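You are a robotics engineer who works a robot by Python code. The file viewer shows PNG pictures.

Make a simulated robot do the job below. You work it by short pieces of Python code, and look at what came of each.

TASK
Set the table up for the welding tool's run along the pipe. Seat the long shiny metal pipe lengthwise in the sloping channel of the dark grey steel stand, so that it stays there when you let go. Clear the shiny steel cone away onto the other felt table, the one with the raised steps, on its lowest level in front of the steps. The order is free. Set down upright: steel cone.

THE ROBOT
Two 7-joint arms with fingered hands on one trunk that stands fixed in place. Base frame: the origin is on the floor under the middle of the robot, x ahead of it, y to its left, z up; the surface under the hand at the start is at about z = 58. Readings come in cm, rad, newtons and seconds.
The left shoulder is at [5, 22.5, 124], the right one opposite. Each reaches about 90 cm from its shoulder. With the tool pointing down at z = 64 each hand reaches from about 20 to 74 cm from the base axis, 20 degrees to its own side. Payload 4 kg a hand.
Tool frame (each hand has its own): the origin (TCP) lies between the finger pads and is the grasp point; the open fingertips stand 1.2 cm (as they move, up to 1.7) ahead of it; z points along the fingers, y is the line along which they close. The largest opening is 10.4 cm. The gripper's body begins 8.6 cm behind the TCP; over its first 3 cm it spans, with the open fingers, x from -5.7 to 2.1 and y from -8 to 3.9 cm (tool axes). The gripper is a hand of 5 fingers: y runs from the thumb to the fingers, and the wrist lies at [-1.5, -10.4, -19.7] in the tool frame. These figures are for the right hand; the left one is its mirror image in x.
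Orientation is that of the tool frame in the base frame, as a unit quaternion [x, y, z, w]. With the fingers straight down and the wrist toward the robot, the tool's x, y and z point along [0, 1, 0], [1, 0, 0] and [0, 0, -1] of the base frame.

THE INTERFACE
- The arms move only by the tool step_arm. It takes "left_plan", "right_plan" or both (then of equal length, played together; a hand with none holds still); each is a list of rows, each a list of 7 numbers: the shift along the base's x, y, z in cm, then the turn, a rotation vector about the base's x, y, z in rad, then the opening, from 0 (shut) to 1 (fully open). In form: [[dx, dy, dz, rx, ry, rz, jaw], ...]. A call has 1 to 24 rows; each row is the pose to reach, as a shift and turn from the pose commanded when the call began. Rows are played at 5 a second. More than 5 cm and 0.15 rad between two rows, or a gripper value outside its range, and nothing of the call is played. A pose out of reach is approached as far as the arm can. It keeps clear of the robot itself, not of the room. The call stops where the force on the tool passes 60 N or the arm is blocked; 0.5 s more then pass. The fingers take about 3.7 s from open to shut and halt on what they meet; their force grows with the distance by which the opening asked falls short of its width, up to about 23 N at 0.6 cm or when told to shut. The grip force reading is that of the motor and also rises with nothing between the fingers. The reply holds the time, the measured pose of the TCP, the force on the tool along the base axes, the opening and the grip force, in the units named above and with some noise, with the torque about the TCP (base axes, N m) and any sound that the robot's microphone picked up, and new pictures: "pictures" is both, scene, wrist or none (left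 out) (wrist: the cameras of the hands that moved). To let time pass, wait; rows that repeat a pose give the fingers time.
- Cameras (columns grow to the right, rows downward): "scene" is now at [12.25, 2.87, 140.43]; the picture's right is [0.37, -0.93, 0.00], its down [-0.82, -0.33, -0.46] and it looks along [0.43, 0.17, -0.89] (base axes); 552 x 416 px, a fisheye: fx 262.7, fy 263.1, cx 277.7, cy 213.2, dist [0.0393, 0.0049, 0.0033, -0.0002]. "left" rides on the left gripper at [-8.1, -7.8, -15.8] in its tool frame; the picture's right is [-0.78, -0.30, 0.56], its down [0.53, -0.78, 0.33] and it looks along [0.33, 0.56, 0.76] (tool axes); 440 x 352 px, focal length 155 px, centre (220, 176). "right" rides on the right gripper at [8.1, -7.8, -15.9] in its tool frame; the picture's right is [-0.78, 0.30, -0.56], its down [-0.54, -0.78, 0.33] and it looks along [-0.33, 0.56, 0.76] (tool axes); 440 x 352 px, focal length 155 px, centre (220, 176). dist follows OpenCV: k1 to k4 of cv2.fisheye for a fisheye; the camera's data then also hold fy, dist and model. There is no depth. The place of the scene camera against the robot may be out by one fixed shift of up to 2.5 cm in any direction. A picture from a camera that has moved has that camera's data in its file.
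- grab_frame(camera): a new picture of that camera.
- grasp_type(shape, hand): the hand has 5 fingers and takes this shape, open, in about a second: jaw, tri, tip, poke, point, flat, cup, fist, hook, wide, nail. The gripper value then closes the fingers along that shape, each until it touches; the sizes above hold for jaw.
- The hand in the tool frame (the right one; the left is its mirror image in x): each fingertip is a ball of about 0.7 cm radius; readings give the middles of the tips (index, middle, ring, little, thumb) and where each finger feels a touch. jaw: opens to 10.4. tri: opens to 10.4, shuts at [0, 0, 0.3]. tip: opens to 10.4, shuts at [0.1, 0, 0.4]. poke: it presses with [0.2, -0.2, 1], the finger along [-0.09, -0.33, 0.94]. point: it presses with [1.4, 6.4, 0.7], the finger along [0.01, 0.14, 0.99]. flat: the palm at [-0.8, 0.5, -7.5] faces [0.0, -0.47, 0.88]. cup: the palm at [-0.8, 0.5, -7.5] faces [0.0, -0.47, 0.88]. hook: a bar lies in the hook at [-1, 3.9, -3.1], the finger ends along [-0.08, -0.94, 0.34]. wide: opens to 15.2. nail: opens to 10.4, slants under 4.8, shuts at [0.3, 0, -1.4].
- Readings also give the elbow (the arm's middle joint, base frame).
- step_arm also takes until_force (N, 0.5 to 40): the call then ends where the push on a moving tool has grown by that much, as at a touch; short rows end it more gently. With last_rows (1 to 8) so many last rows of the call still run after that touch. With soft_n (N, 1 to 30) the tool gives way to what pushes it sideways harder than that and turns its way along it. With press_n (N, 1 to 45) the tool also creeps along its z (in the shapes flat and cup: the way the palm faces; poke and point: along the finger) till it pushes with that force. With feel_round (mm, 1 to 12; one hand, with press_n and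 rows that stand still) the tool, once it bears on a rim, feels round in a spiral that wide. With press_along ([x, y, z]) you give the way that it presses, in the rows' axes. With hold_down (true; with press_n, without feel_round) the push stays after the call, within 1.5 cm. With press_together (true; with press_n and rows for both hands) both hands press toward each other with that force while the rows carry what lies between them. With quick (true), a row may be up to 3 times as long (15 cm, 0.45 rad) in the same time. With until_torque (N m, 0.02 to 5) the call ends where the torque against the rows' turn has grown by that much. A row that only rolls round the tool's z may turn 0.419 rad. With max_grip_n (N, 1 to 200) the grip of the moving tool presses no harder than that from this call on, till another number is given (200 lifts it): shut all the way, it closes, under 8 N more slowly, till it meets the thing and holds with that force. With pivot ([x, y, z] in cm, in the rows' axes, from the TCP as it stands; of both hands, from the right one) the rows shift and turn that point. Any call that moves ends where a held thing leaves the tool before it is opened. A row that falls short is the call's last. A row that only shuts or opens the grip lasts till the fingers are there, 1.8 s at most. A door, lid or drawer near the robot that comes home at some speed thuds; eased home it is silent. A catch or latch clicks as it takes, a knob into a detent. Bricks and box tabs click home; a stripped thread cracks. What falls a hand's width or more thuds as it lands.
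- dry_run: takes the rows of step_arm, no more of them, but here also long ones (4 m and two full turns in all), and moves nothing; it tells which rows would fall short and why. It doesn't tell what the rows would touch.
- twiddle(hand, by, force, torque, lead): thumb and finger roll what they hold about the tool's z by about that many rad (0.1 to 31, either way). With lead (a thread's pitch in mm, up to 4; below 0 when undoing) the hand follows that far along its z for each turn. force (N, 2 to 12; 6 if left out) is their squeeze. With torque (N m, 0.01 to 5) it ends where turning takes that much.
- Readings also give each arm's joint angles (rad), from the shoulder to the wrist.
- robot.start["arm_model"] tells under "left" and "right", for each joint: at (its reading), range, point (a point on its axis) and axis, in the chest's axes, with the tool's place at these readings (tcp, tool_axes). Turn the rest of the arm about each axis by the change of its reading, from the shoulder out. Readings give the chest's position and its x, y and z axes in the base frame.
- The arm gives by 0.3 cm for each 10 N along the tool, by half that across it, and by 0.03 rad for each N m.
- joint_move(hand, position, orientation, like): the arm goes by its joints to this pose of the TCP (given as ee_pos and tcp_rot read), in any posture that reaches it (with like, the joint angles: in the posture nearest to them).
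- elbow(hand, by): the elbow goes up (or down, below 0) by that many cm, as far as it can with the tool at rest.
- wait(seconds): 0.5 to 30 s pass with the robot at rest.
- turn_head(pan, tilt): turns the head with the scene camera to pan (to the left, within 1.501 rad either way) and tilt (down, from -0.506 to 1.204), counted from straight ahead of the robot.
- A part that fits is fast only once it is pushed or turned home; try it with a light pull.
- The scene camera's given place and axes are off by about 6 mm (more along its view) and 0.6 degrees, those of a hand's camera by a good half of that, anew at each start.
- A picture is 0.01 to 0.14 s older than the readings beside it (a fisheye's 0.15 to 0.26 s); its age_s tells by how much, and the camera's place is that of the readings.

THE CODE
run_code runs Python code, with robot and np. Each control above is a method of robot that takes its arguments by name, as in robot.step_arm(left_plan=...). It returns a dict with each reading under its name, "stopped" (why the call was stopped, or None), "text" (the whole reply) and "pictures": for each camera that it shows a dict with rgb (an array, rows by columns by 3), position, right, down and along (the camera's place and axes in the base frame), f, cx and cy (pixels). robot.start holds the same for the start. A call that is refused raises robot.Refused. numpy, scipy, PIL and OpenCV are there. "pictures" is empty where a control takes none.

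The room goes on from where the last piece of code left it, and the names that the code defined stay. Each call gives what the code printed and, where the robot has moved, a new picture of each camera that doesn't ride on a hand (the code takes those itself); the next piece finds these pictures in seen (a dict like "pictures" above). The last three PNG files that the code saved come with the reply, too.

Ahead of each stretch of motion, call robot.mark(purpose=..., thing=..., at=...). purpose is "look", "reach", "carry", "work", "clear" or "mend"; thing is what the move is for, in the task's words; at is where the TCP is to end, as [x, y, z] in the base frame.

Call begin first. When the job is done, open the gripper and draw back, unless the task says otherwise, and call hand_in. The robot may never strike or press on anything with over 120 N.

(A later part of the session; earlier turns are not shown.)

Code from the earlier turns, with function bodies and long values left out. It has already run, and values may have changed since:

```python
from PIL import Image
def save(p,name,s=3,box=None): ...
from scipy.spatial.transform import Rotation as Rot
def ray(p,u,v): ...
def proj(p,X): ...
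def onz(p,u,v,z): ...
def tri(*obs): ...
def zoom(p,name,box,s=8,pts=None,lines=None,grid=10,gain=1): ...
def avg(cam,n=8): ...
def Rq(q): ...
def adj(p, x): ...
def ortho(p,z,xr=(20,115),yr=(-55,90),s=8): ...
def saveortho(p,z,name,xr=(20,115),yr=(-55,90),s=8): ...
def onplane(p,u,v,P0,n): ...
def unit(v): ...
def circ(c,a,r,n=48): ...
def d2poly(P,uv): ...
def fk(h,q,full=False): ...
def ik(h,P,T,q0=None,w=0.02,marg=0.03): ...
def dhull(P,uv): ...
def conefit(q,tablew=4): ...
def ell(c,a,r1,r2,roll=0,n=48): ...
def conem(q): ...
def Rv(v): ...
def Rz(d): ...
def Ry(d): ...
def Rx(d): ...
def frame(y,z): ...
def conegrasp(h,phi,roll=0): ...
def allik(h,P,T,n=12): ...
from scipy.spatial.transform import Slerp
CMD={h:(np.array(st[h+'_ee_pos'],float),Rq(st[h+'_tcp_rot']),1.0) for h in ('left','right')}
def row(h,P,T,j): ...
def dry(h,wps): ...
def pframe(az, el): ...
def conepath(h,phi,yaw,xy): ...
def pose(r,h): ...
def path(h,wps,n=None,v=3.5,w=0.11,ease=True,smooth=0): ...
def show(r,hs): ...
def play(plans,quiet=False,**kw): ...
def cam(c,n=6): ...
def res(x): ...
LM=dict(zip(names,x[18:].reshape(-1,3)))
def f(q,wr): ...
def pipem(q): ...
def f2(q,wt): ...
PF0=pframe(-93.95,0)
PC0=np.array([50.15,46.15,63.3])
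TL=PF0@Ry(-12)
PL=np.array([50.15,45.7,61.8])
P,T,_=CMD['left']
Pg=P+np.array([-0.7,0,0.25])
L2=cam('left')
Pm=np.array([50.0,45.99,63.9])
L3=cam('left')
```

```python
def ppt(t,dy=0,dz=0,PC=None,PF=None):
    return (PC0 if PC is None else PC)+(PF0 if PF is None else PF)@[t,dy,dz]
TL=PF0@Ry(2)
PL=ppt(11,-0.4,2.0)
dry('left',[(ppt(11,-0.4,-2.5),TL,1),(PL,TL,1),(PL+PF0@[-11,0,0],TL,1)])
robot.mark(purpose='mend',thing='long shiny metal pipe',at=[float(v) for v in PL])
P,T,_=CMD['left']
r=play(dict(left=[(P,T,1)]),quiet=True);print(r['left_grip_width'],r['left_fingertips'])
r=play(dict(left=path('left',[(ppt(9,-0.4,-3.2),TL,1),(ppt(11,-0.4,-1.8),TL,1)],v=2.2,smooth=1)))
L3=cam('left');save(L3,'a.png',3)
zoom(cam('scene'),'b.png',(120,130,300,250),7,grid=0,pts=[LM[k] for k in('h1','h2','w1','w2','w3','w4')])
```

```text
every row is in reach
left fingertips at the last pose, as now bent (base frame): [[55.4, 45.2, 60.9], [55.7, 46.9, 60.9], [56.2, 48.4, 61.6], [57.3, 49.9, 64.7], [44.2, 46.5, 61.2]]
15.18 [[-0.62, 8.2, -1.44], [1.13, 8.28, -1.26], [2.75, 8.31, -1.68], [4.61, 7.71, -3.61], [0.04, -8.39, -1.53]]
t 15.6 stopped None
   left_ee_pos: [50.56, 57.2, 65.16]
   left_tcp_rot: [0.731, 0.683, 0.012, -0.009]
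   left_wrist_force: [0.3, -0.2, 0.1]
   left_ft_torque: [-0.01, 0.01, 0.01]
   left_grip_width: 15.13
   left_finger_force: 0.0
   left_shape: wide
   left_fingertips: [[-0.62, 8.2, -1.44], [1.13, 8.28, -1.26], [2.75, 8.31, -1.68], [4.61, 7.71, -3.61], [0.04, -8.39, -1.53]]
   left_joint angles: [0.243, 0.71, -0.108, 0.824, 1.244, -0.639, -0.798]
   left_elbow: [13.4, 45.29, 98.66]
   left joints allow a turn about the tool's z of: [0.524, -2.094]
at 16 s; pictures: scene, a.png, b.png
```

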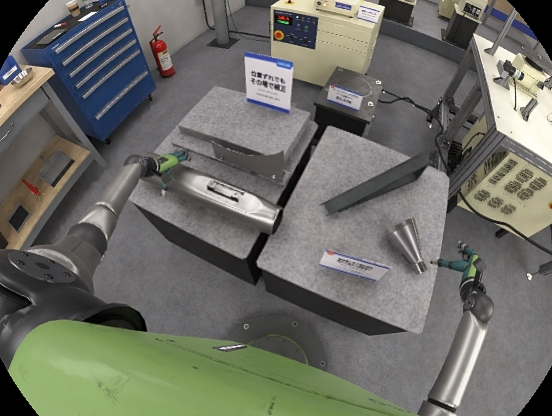

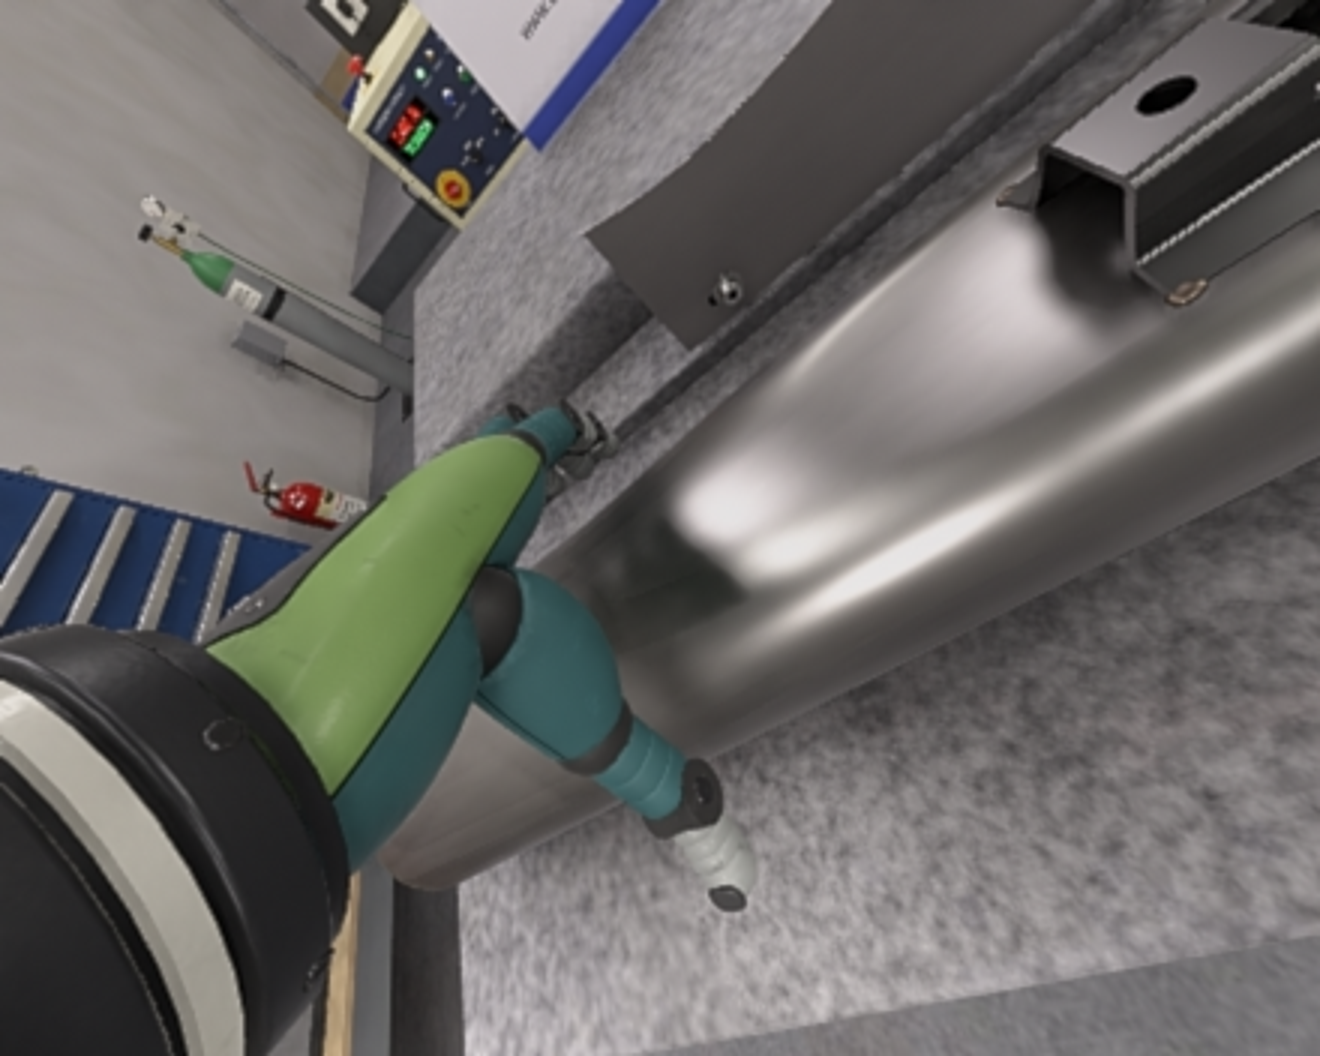

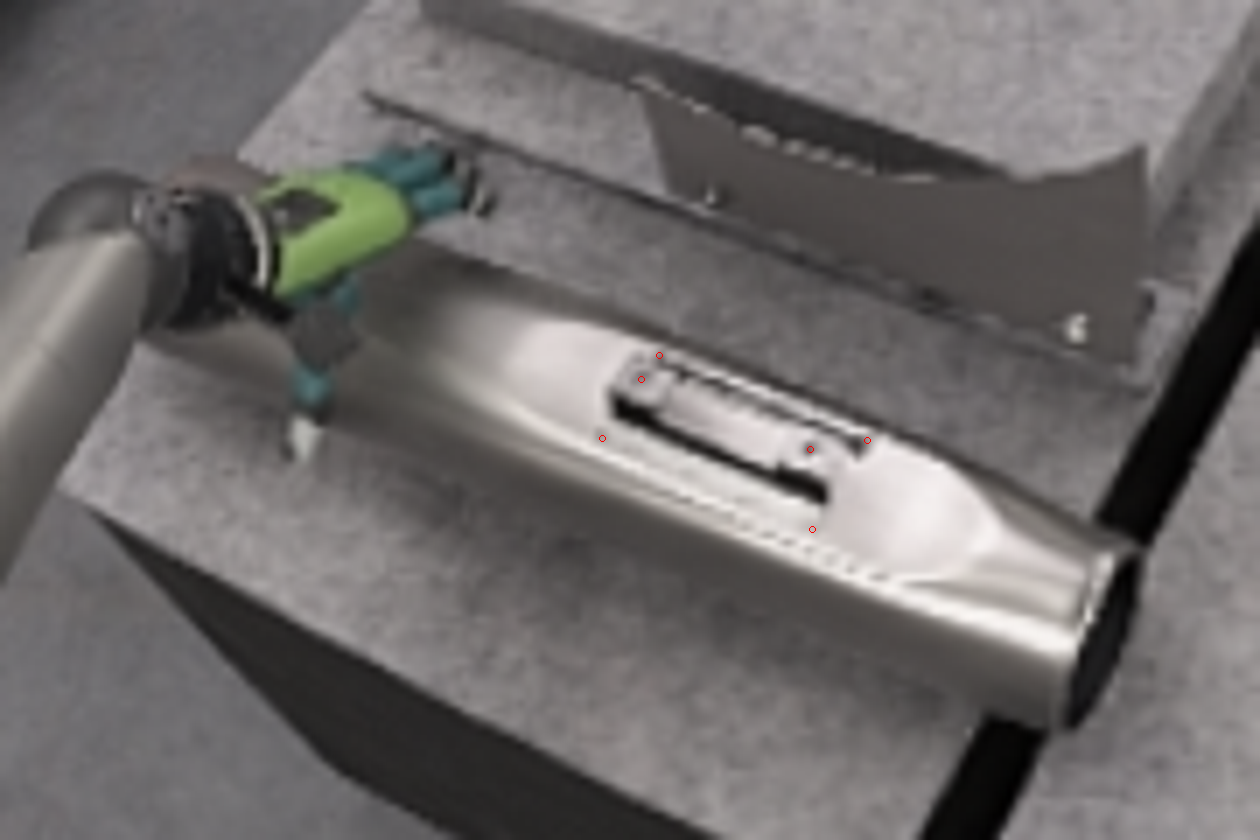

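```python
PL=ppt(11,-0.4,3.0)
robot.mark(purpose='reach',thing='long shiny metal pipe',at=[float(v) for v in PL])
r=play(dict(left=path('left',[(PL,TL,1)],v=0.5,ease=False)),until_force=6)
```

```text
t 17.9 stopped stopped in row 9 (left hand): the force on the tool changed by as much as was asked; the commanded pose now lies on the row's line, as far along as the tool got
   left_ee_pos: [50.5, 57.07, 61.64]
   left_tcp_rot: [0.731, 0.683, 0.013, -0.01]
   left_wrist_force: [-3.0, 0.8, 3.2]
   left_ft_torque: [0.04, 0.0, 0.0]
   left_grip_width: 15.18
   left_finger_force: 0.1
   left_shape: wide
   left_fingertips: [[-0.62, 8.2, -1.44], [1.13, 8.28, -1.26], [2.75, 8.31, -1.68], [4.53, 7.91, -3.79], [-0.05, -8.45, -1.48]]
   left_touch: [-, -, -, -, [0.38, -3.69, -4.72]]
   left_joint angles: [0.333, 0.637, -0.086, 0.611, 1.323, -0.6, -1.023]
   left_elbow: [16.24, 43.1, 98.02]
   left joints allow a turn about the tool's z of: [0.175, 0.0]
   stopped in row 9 (left hand): the force on the tool changed by as much as was asked; the commanded pose now lies on the row's line, as far along as the tool got
at 18 s; pictures: scene
```

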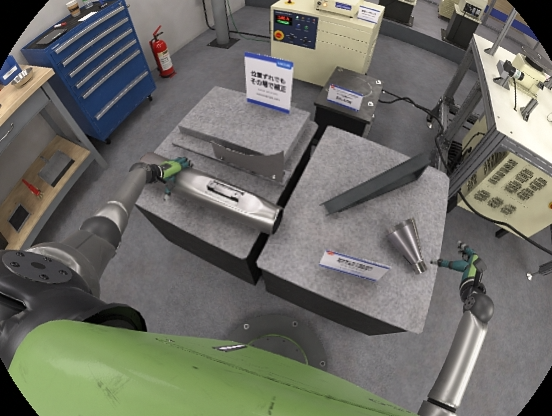

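```python
P,T,_=CMD['left'];CMD['left']=(P,TL,1)
r=play(dict(left=[(P,TL,0),(P,TL,0)]))
L3=cam('left');save(L3,'a.png',3)
```

```text
t 19.6 stopped None
   left_ee_pos: [50.58, 56.98, 61.77]
   left_tcp_rot: [0.731, 0.683, 0.013, -0.01]
   left_wrist_force: [-2.4, -1.3, 4.3]
   left_mean force: [-1.71, -0.03, 3.99]
   left_ft_torque: [0.02, -0.02, 0.05]
   left_grip_width: 14.33
   left_finger_force: 4.9
   left_shape: wide
   left_fingertips: [[-0.52, 7.86, -1.21], [1.12, 7.24, -0.41], [2.81, 7.46, -0.91], [4.44, 7.59, -3.61], [-0.01, -8.18, -1.4]]
   left_touch: [[-1.02, 5.03, -5.06], [1.06, 6.7, -0.37], [2.83, 6.68, -1.6], -, [0.43, -3.7, -4.84]]
   left_joint angles: [0.332, 0.637, -0.087, 0.614, 1.321, -0.6, -1.019]
   left_elbow: [16.24, 43.1, 98.02]
   left joints allow a turn about the tool's z of: [0.175, 0.0]
at 20 s; pictures: scene, a.png
```

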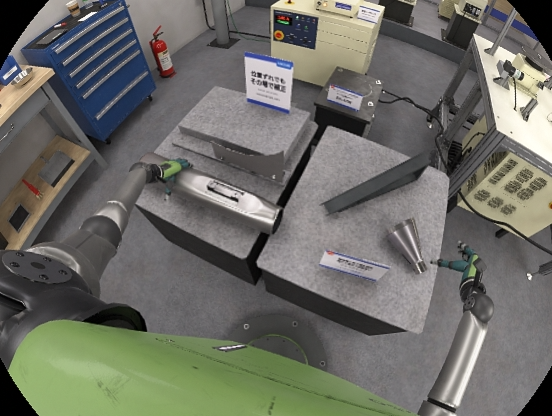

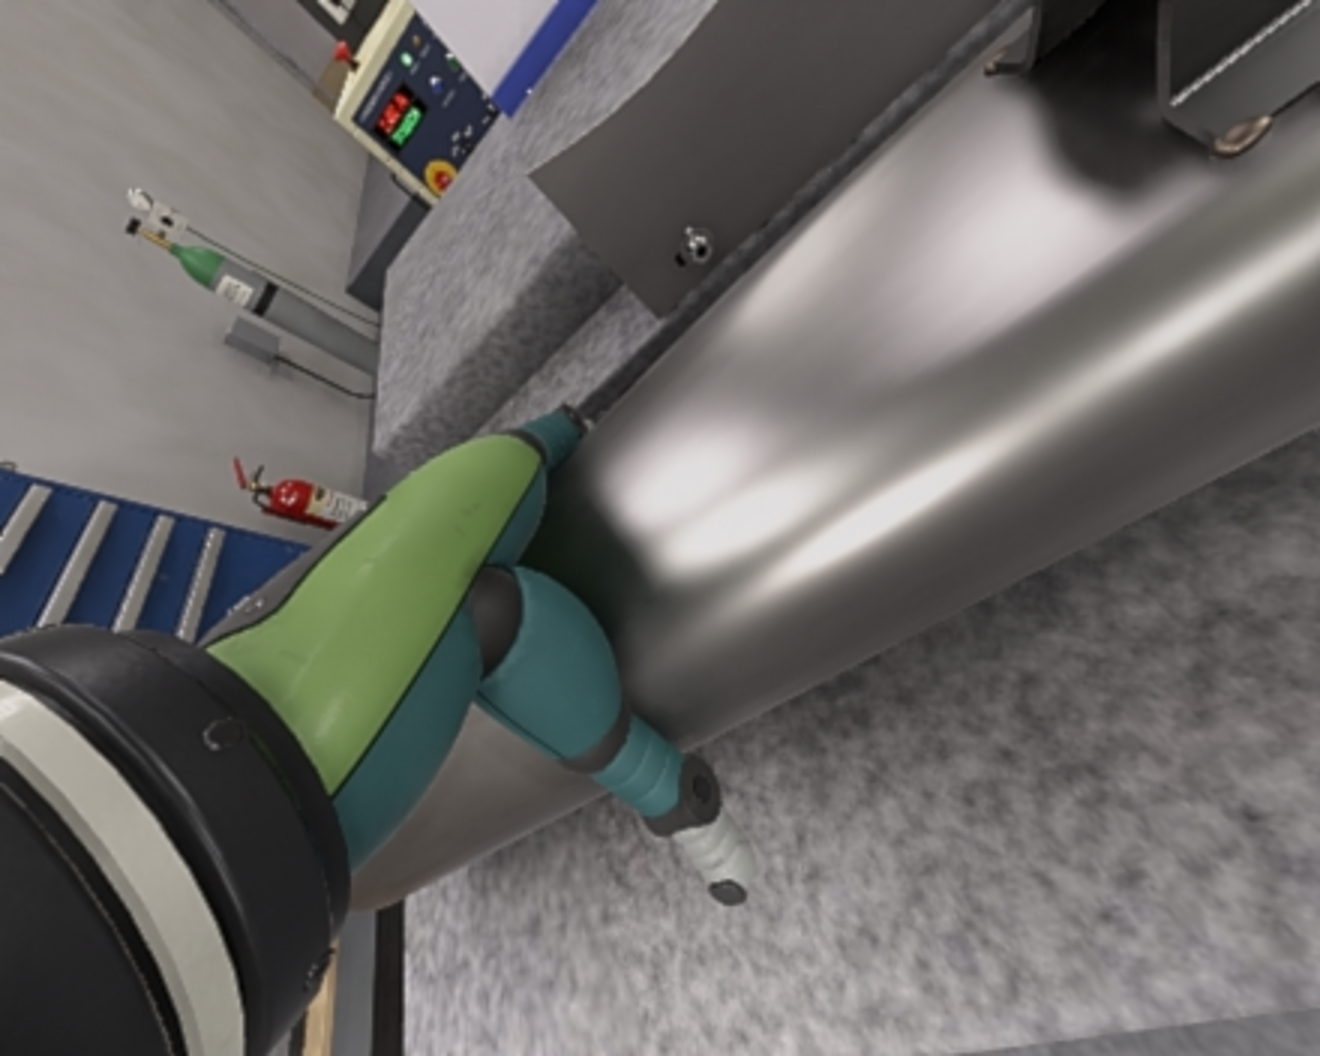

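```python
r=robot.wait(seconds=1.5);show(r,['left'])
```

```text
t 21.1 stopped None
   left_ee_pos: [50.6, 56.98, 61.76]
   left_tcp_rot: [0.731, 0.683, 0.014, -0.009]
   left_wrist_force: [-1.6, -0.9, 4.6]
   left_mean force: [-2.15, -0.48, 4.45]
   left_ft_torque: [0.05, -0.02, -0.01]
   left_grip_width: 14.47
   left_finger_force: 4.6
   left_shape: wide
   left_fingertips: [[-0.63, 8.01, -1.23], [1.12, 7.24, -0.41], [2.78, 7.29, -0.91], [4.44, 7.59, -3.61], [-0.08, -8.27, -1.43]]
   left_touch: [[-0.9, 5.11, -5.11], [1.08, 6.61, -0.37], [2.78, 6.62, -1.69], -, [0.46, -3.68, -4.78]]
   left_joint angles: [0.333, 0.637, -0.087, 0.614, 1.321, -0.6, -1.019]
   left_elbow: [16.24, 43.1, 98.02]
at 21 s; pictures: scene
```

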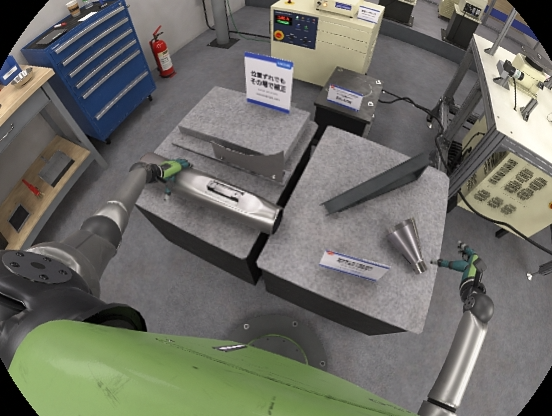

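```python
def brief(r,h):
    print(r['t'],r['stopped'],r[h+'_ee_pos'],'F',r.get(h+'_mean force',r[h+'_wrist_force']),'M',r[h+'_ft_torque'],'w',r[h+'_grip_width'],'g',r[h+'_finger_force'],'\n   tips',r[h+'_fingertips'],'\n   touch',r.get(h+'_touch'))
P,T,_=CMD['left']
r=play(dict(left=[(P+[-0.1,0,0.2],TL,0),(P+[-0.2,0,0.4],TL,0)]),quiet=True);brief(r,'left')
r=robot.wait(seconds=0.8);brief(r,'left')
```

```text
22.0 None [50.46, 57.02, 61.94] F [2.2, 0.1, 1.1] M [-0.02, 0.05, -0.06] w 14.41 g 9.1 
   tips [[-0.54, 7.72, -1.07], [1.07, 7.27, -0.36], [2.67, 7.44, -0.94], [4.53, 7.49, -3.52], [0.02, -8.01, -1.29]] 
   touch [None, [1.24, 6.66, -0.34], [2.77, 6.72, -1.32], None, [0.42, -3.58, -4.65]]
22.8 None [50.44, 57.04, 62.22] F [2.96, 0.19, 1.47] M [-0.01, 0.06, -0.1] w 14.05 g 12.0 
   tips [[-0.54, 7.27, -0.81], [1.07, 7.09, -0.31], [2.7, 7.2, -0.78], [4.48, 7.57, -3.65], [0.11, -7.81, -1.13]] 
   touch [[-0.74, 6.0, -3.39], [1.02, 6.67, -0.28], [2.81, 6.61, -1.13], None, [0.25, -4.78, -3.24]]
at 23 s; pictures: scene
```

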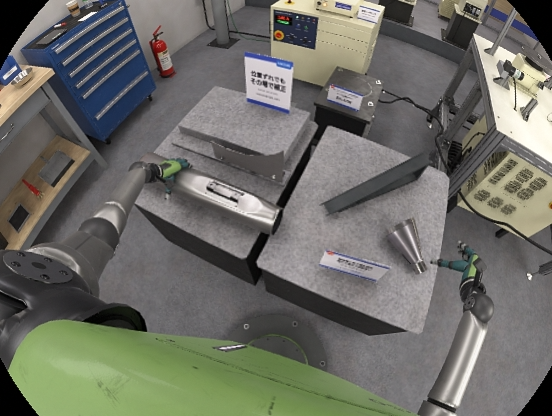

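```python
P,T,_=CMD['left']
r=play(dict(left=[(P+[0,0,0.15],TL,0),(P+[0,0,0.3],TL,0)]),quiet=True);brief(r,'left')
r=robot.wait(seconds=0.8);brief(r,'left')
```

```text
23.7 None [50.45, 57.02, 62.42] F [4.0, 0.6, 1.9] M [-0.04, -0.04, -0.1] w 13.89 g 17.7 
   tips [[-0.4, 7.04, -0.67], [1.06, 6.8, -0.19], [2.78, 6.94, -0.74], [4.48, 7.57, -3.65], [0.02, -7.6, -0.94]] 
   touch [[-0.6, 6.22, -1.31], [1.21, 6.38, -0.19], [2.74, 6.53, -0.83], None, [0.2, -4.73, -2.98]]
24.5 None [50.9, 57.03, 62.81] F [5.76, -0.31, 3.46] M [-0.02, -0.21, -0.24] w 12.37 g 22.8 
   tips [[-0.6, 6.42, -0.31], [1.08, 6.39, 0.07], [2.69, 6.47, -0.28], [4.45, 7.54, -3.54], [0.14, -6.52, -0.29]] 
   touch [[-0.61, 5.92, -0.5], [1.05, 5.97, 0.16], [2.81, 6.03, -0.46], None, [0.03, -5.19, -2.79]]
at 25 s; pictures: scene
```

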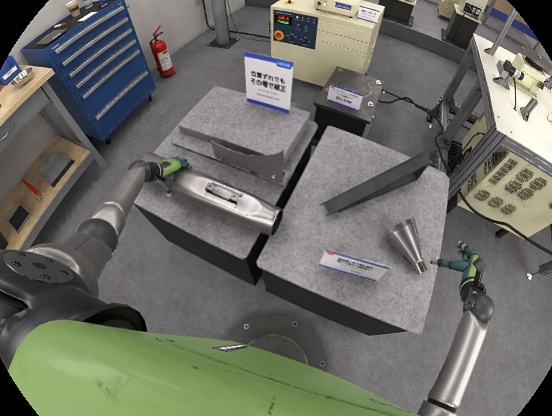

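```python
La=cam('left');Sa=cam('scene')
P,T,_=CMD['left'];print(P)
r=play(dict(left=[(P+[0.2,0,0.3],TL,0),(P+[0.4,0,0.7],TL,0),(P+[0.45,0,1.1],TL,0)]),quiet=True);brief(r,'left')
r=robot.wait(seconds=0.6);brief(r,'left')
Lb=cam('left');save(La,'a.png',2);save(Lb,'b.png',2)
```

```text
[50.3  57.07 62.34]
25.5 None [50.58, 57.06, 63.06] F [0.8, 0.9, -8.8] M [-0.02, -0.01, -0.08] w 11.92 g 23.2 
   tips [[-0.46, 6.09, 0.0], [1.2, 6.17, 0.26], [2.77, 6.1, -0.04], [4.45, 7.54, -3.54], [-0.03, -6.7, -0.33]] 
   touch [[-0.63, 5.55, -0.39], [1.09, 5.56, 0.26], [2.81, 5.68, -0.13], None, [-0.04, -6.14, -0.48]]
26.1 None [50.7, 57.11, 63.12] F [0.29, 0.56, -9.73] M [0.0, -0.02, -0.15] w 11.83 g 23.1 
   tips [[-0.66, 6.01, 0.03], [1.04, 6.1, 0.36], [2.77, 6.1, -0.04], [4.46, 7.83, -3.6], [-0.12, -6.71, -0.34]] 
   touch [[-0.59, 5.58, -0.42], [1.15, 5.62, 0.21], [2.84, 5.7, -0.12], None, [-0.09, -6.26, -0.4]]
at 26 s; pictures: scene, a.png, b.png
```

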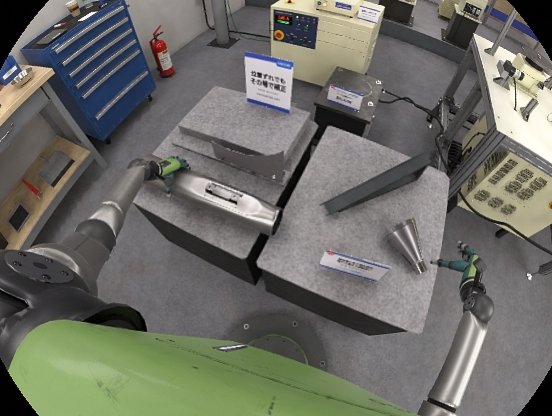

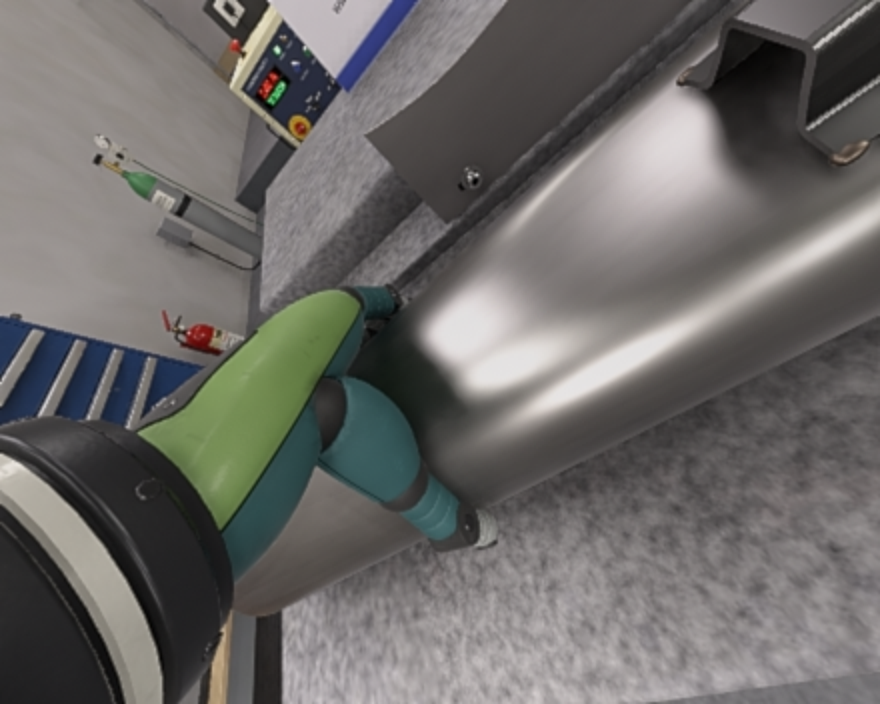

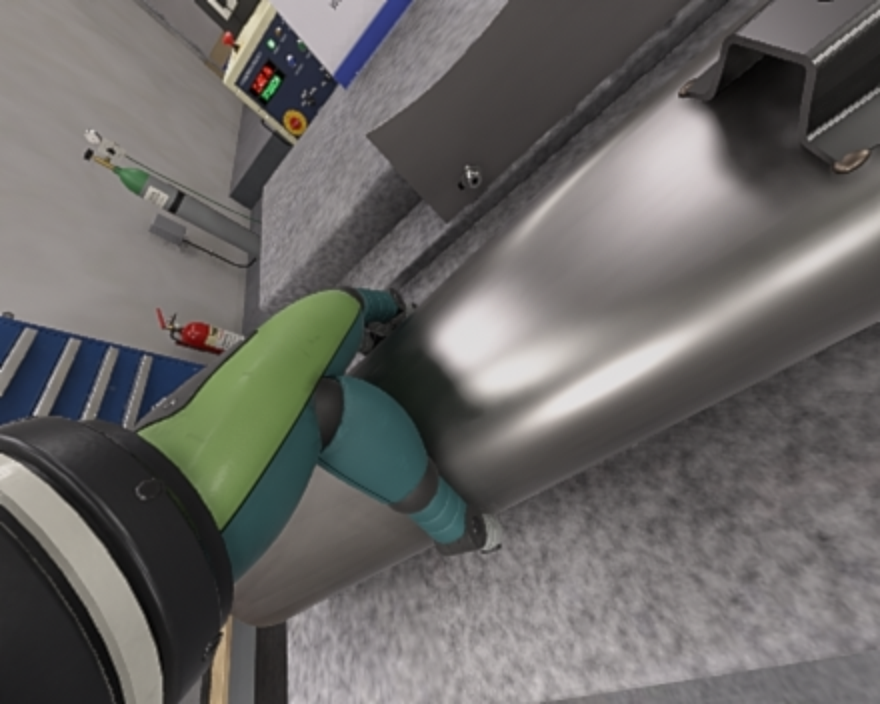

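```python
P,T,_=CMD['left']
r=play(dict(left=[(P+[0,0,0.25],TL,0),(P+[0,0,0.5],TL,0),(P+[0,0,0.7],TL,0)]),quiet=True);brief(r,'left')
r=robot.wait(seconds=0.6);brief(r,'left')
Lc=cam('left');save(Lc,'c.png',2)
```

```text
27.1 None [50.65, 57.12, 63.82] F [-1.1, 1.0, -8.0] M [-0.01, 0.04, -0.08] w 11.49 g 22.5 
   tips [[-0.62, 5.76, 0.1], [1.12, 5.9, 0.43], [2.83, 5.88, 0.06], [4.45, 7.55, -3.46], [0.01, -6.74, -0.34]] 
   touch [[-0.57, 5.35, -0.2], [1.17, 5.44, 0.43], [2.84, 5.33, -0.03], None, [0.0, -6.18, -0.28]]
27.7 None [50.75, 57.07, 63.88] F [-0.85, -0.27, -7.79] M [0.0, 0.06, -0.08] w 11.52 g 23.5 
   tips [[-0.62, 5.76, 0.1], [1.0, 5.9, 0.38], [2.7, 5.86, 0.06], [4.5, 7.74, -3.52], [-0.04, -6.71, -0.17]] 
   touch [[-0.61, 5.44, -0.17], [1.1, 5.49, 0.54], [2.69, 5.3, 0.02], None, [0.06, -6.22, -0.3]]
at 28 s; pictures: scene, c.png
```

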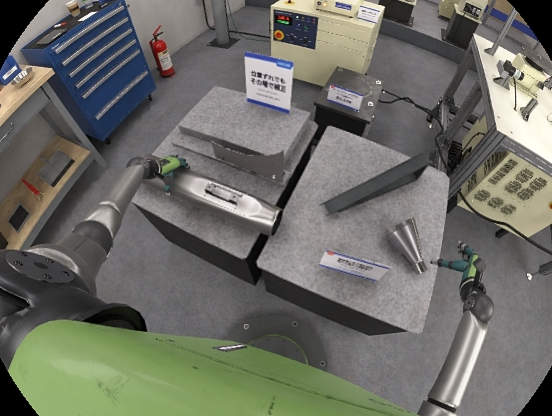

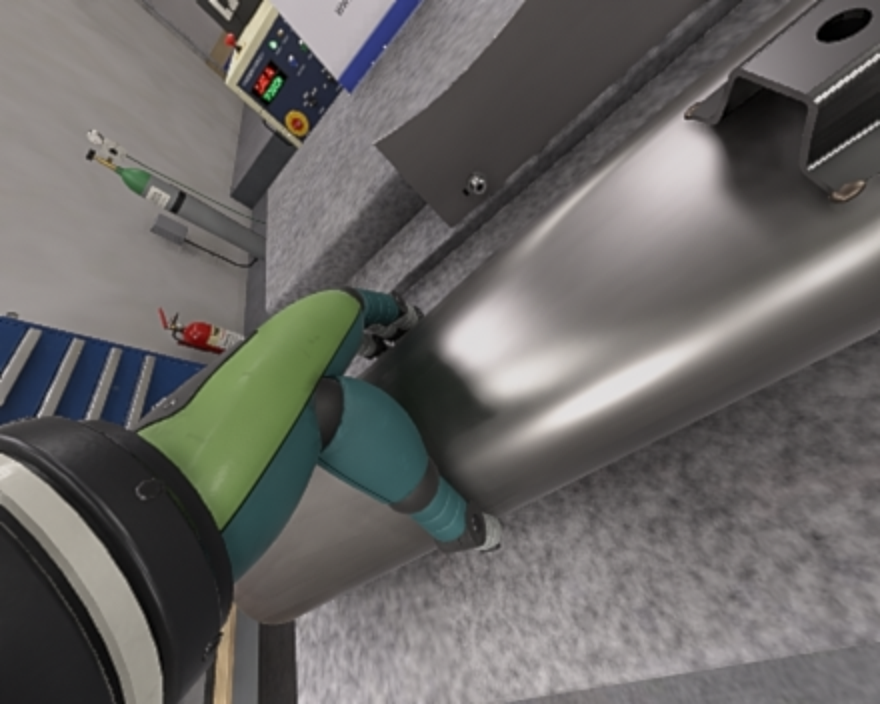

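```python
Sc=cam('scene')
F=[LM[k] for k in('h1','h2','w1','w2','w3','w4')]
PQ=np.array([52.2,63.778,48.108,63.849,6.323,4.858,4.62,75.809,16.379,4.569]);CE=pipem(PQ)
def strip(ps,name,box,s,vertical=False,**kw):
    ims=[]
    for p in ps: zoom(p,'tmp.jpg',box,s,**kw);ims.append(np.array(Image.open('tmp.jpg')))
    Image.fromarray(np.concatenate(ims,0 if vertical else 1)).save(name)
strip([La,Lb,Lc],'a.png',(335,0,440,110),5,pts=F)
strip([La,Lb,Lc],'b.png',(105,270,175,330),7,lines=[CE[0]])
strip([Sa,Sc],'c.png',(125,145,295,240),7,True,pts=F,lines=CE)
```

```text
at 28 s; pictures: a.png, b.png, c.png
```

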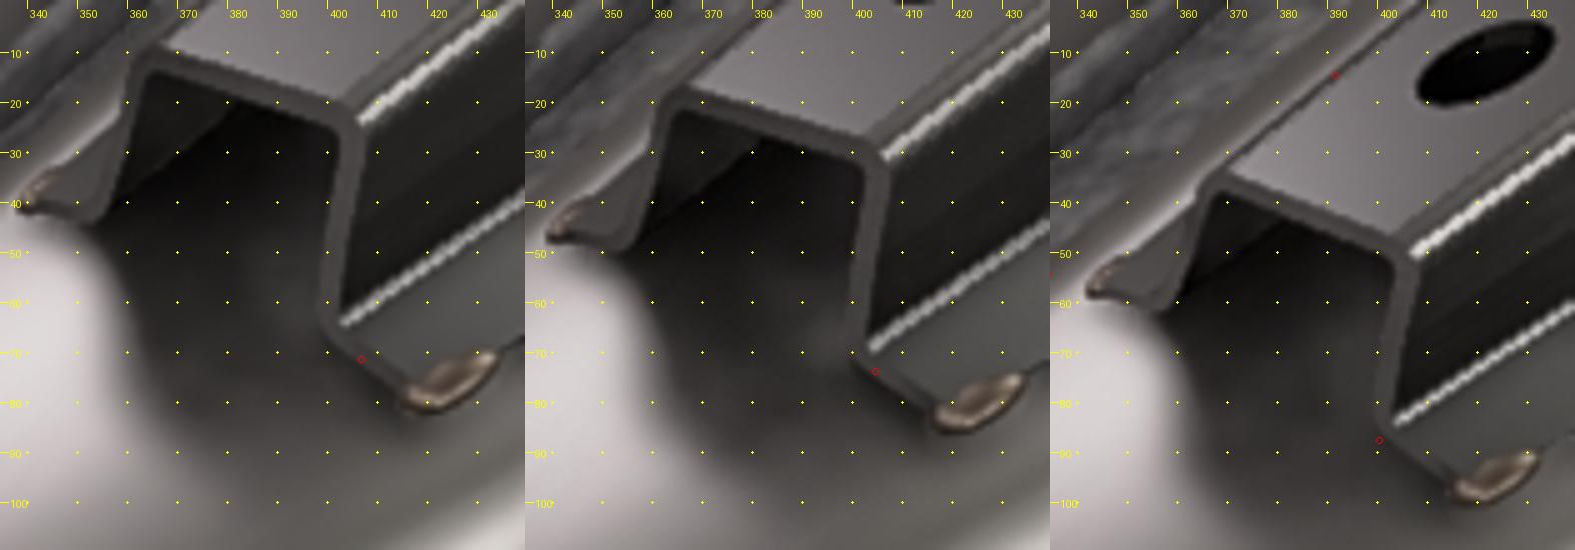

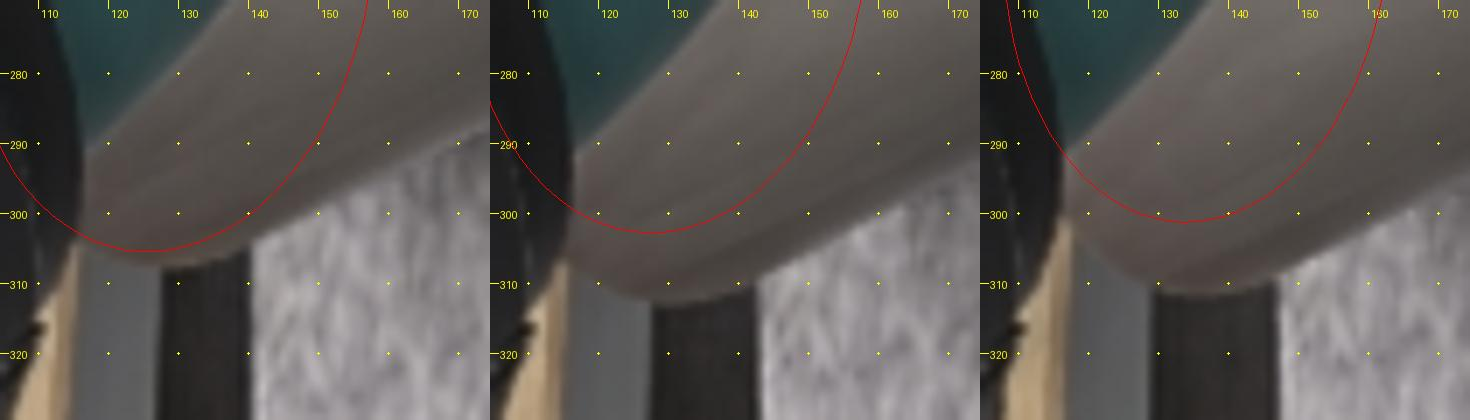

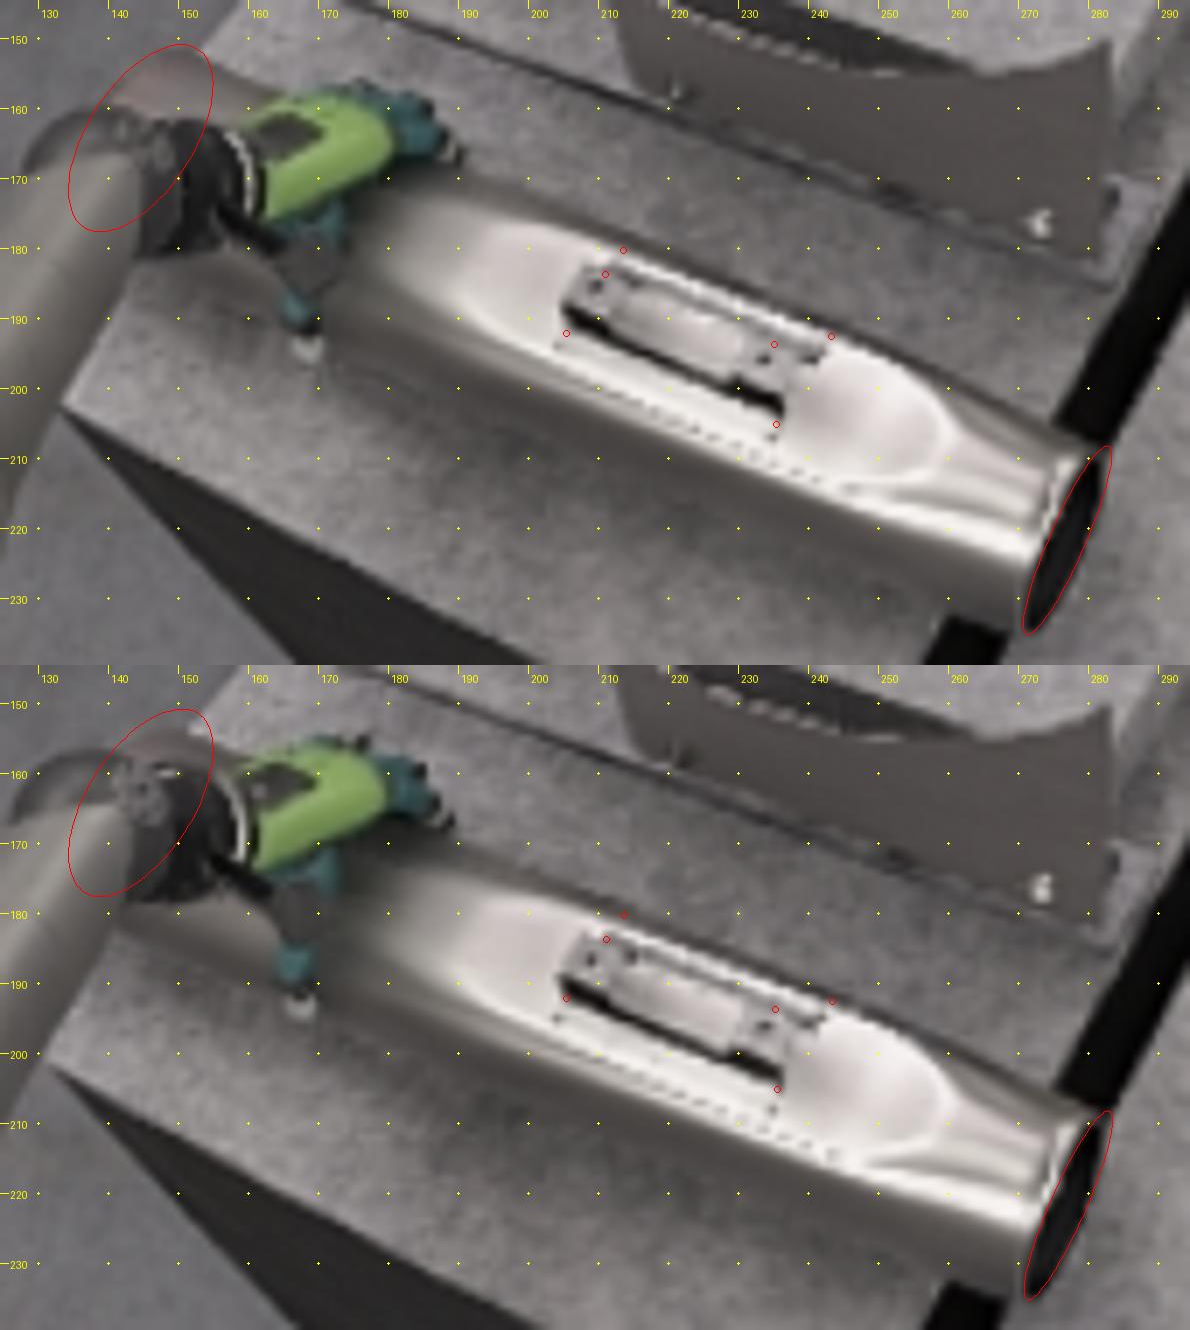

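```python
P,T,_=CMD['left'];axn=-PF0[:,0]
robot.mark(purpose='carry',thing='long shiny metal pipe',at=[float(v) for v in P+axn*12-[0,0,0.5]])
r=play(dict(left=[(P+[0,0,-0.4],TL,0)]+[(P+[0,0,-0.5]+axn*d,TL,0) for d in (0.4,1,1.7,2.4,3)]),quiet=True);brief(r,'left')
Ld=cam('left');Sd=cam('scene')
strip([Lc,Ld],'a.png',(300,0,440,150),5,pts=F)
strip([Sc,Sd],'c.png',(125,145,305,245),6,True,pts=F,lines=CE)
```

```text
29.3 None [50.66, 54.82, 63.9] F [1.4, 7.3, -0.4] M [-0.01, 0.07, -0.14] w 11.51 g 23.0 
   tips [[-0.42, 5.79, 0.04], [1.14, 5.88, 0.43], [2.7, 5.86, 0.06], [4.5, 7.74, -3.52], [0.37, -6.69, -0.29]] 
   touch [[-0.36, 5.45, -0.11], [1.19, 5.47, 0.45], [2.63, 5.42, -0.02], None, [0.38, -6.19, -0.22]]
at 29 s; pictures: scene, a.png, c.png
```

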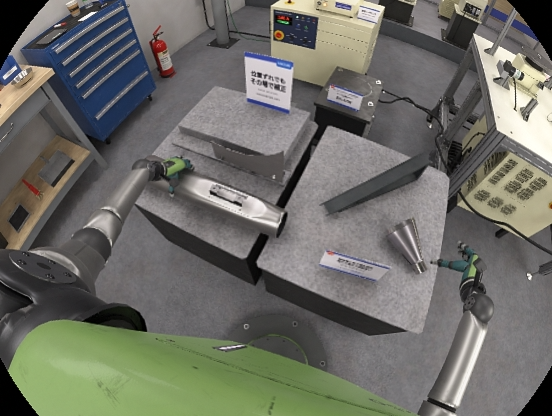

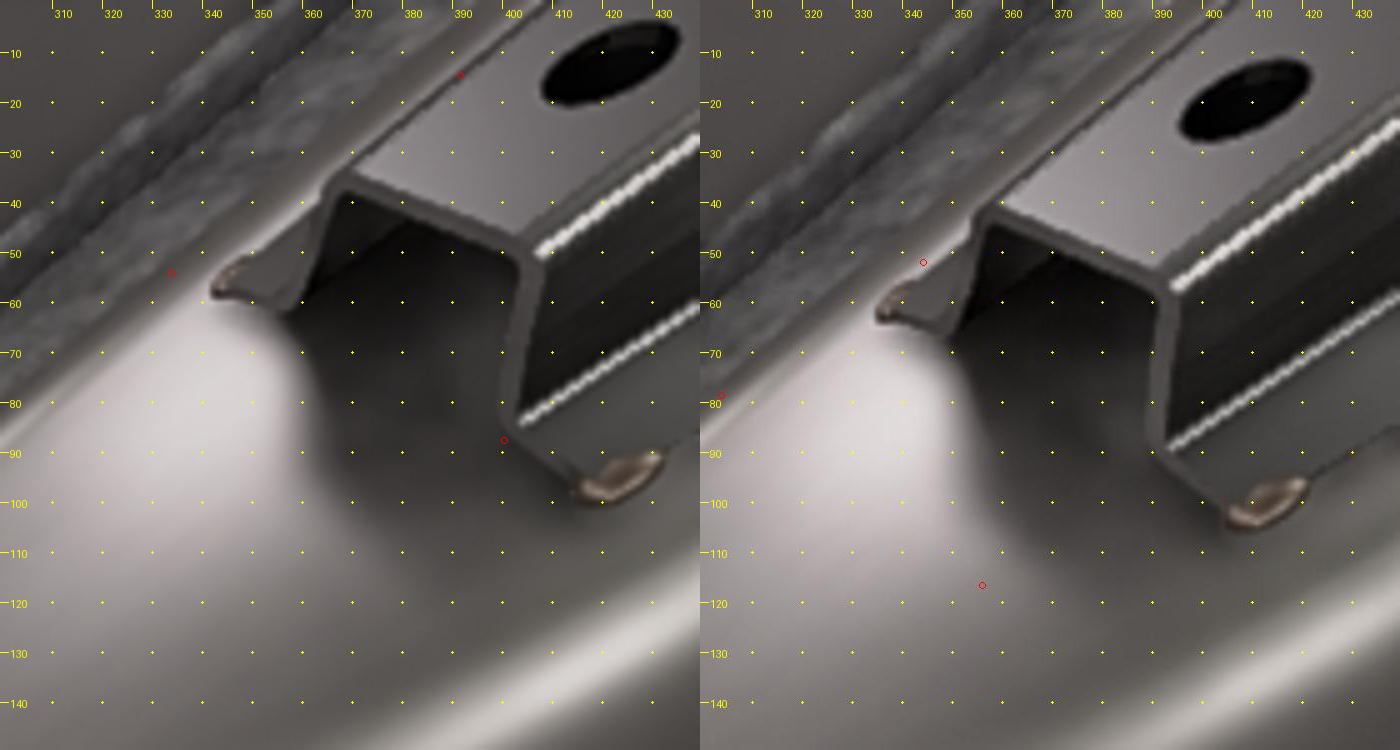

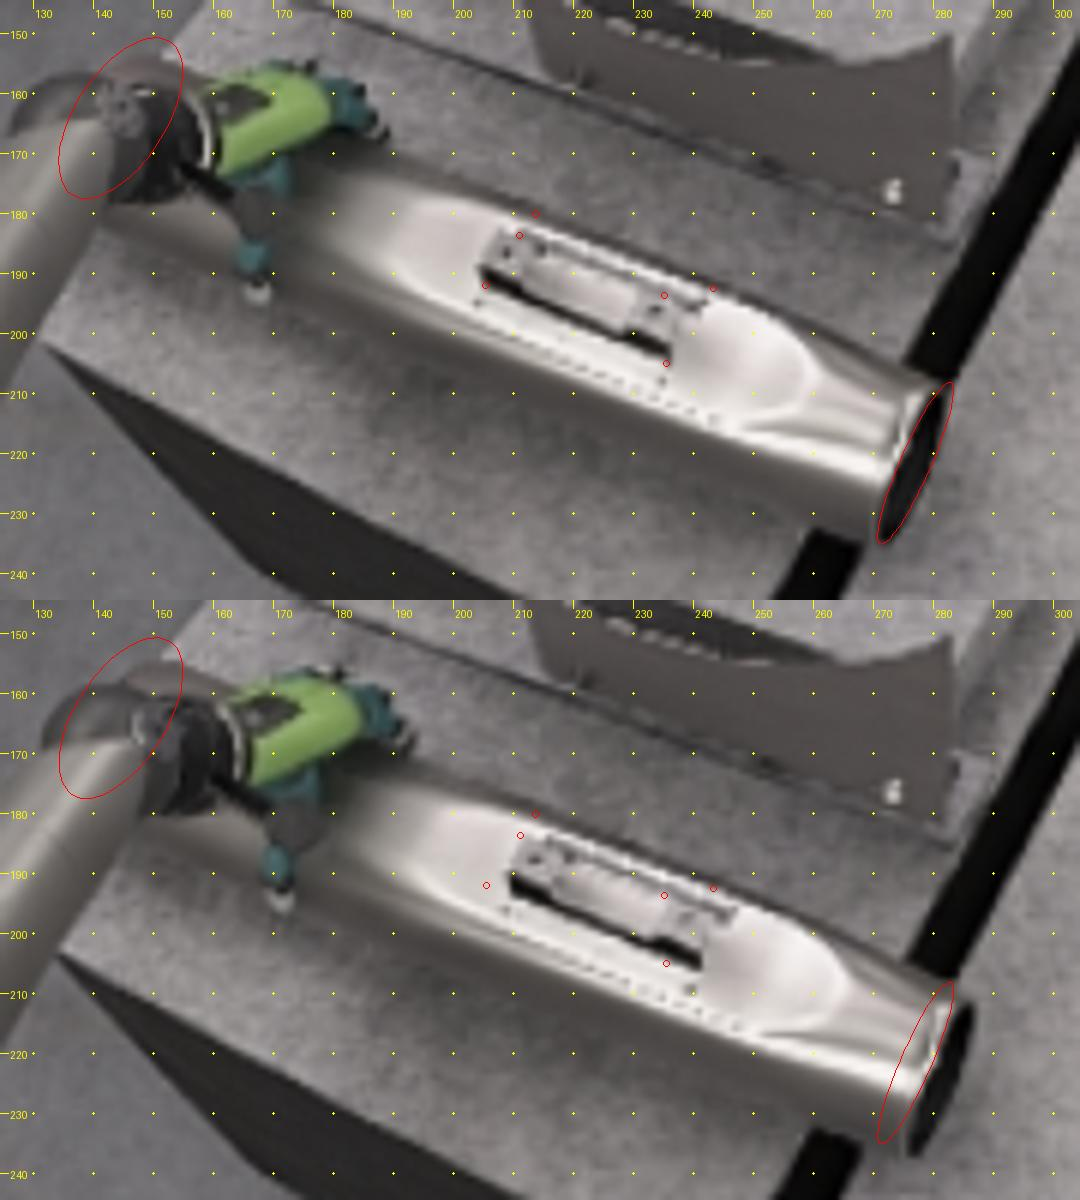

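```python
CH0=(LM['standlow']+LM['standlow2'])/2;CH1=(LM['hi_far']+LM['hi_near'])/2
CHd=unit((CH1-CH0)*[1,1,0]);CHn=np.cross([0,0,1],CHd);SL=(CH1-CH0)[2]/((CH1-CH0)@CHd);azc=np.degrees(np.arctan2(CHd[1],CHd[0]))
print(CH0,CH1,CHd,SL,azc)
PC1=PC0+axn*11.5
for tilt,roll in ((0,0),(0,6),(4,4)):
    G=Ry(-tilt)@Rx(-roll)
    TR=PF0@G;PR=ppt(-25.3,-0.8,2.0,PC1)
    w=[([48,-12,80],TR,1),(PR+[0,0,12],TR,1),(PR,TR,1)]
    for s_,az_ in ((2,-66),(8,-56),(12,azc),(14,azc),(16,azc),(18,azc)):
        X=CH0+CHd*s_-CHn*0.8;X[2]=CH0[2]+SL*(s_+4.5)-0.5+3.0
        w.append((X,pframe(az_,6)@G,1))
    print(tilt,roll,TR[:,2]);dry('right',w)
```

```text
[59.966  4.019 60.047] [ 92.062 -28.973  71.202] [ 0.697 -0.717  0.   ] 0.24234727421053992 -45.78975766411999
0 0 [ 0.  0. -1.]
right hand would fall short: row 8, 9 (row 8: joint 4 at its end (1 is at the shoulder); short by 1.2 cm and 0.0 rad; no clear posture reaches the last pose from here)
right fingertips at the last pose, as now bent (base frame): [[75.7, -5.0, 67.8], [76.9, -6.2, 67.9], [78.1, -7.4, 68.4], [78.8, -8.4, 70.5], [67.7, -13.6, 67.9]]
0 6 [ 0.104 -0.007 -0.995]
right hand would fall short: row 9 (row 9: the arm is stretched; short by 1.6 cm and 0.0 rad; no clear posture reaches the last pose from here)
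right fingertips at the last pose, as now bent (base frame): [[75.6, -5.0, 68.4], [76.9, -6.1, 68.5], [78.0, -7.3, 69.0], [78.6, -8.5, 71.1], [67.8, -13.6, 67.3]]
4 4 [ 0.065 -0.074 -0.995]
every row is in reach
right fingertips at the last pose, as now bent (base frame): [[75.6, -5.0, 68.1], [76.9, -6.1, 68.3], [78.0, -7.3, 69.0], [78.6, -8.4, 71.1], [67.8, -13.7, 67.5]]
at 29 s; pictures: scene
```

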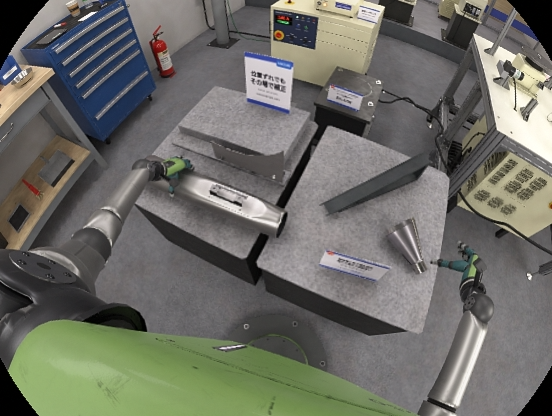

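```python
GR=Ry(-3)@Rx(-3);TR=PF0@GR;PR=ppt(-25.3,-0.8,2.0,PC1)
P,T,_=CMD['left']
robot.mark(purpose='carry',thing='long shiny metal pipe',at=[float(v) for v in P+axn*9.8])
r=robot.grasp_type(shape='wide',hand='right')
sl=Slerp([0,1],Rot.from_matrix([CMD['right'][1],TR]))
pr=path('right',[([51,-22,81],sl(.3).as_matrix(),1),([49,0,81],sl(.85).as_matrix(),1),(PR+[0,0,13.5],TR,1)],n=20,smooth=3)
pl=path('left',[(P+axn*9.8,TL,0)],n=20)
r=play(dict(left=pl,right=pr),quiet=True);brief(r,'left');brief(r,'right')
Le=cam('left');Se=cam('scene');Re=cam('right')
d=axn*11.5
zoom(Se,'a.png',(140,130,380,300),6,pts=np.array(F)+d,lines=[c+d for c in CE],grid=0)
zoom(Re,'b.png',(0,0,440,352),3,pts=np.array(F)+d,lines=[CE[1]+d],grid=20)
zoom(Le,'c.png',(0,0,440,352),2,pts=np.array(F)+d,lines=[CE[0]+d],grid=0)
```

```text
34.6 None [50.16, 45.01, 64.08] F [0.2, 10.1, 1.1] M [0.03, 0.13, -0.1] w 11.42 g 22.4 
   tips [[-0.42, 5.79, 0.04], [1.37, 5.78, 0.5], [2.86, 5.85, 0.03], [4.48, 7.62, -3.56], [0.33, -6.74, -0.17]] 
   touch [[-0.39, 5.29, -0.12], [1.2, 5.42, 0.55], [2.95, 5.44, -0.01], None, [0.29, -6.21, -0.34]]
34.6 None [46.74, 9.33, 74.97] F [-0.3, 0.0, 0.3] M [0.01, -0.03, -0.01] w 15.17 g 0.0 
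   tips [[0.67, 8.18, -1.46], [-1.06, 8.26, -1.3], [-2.81, 8.3, -1.69], [-4.68, 7.78, -3.82], [-0.04, -8.32, -1.48]] 
   touch None
at 35 s; pictures: scene, a.png, b.png, c.png
```

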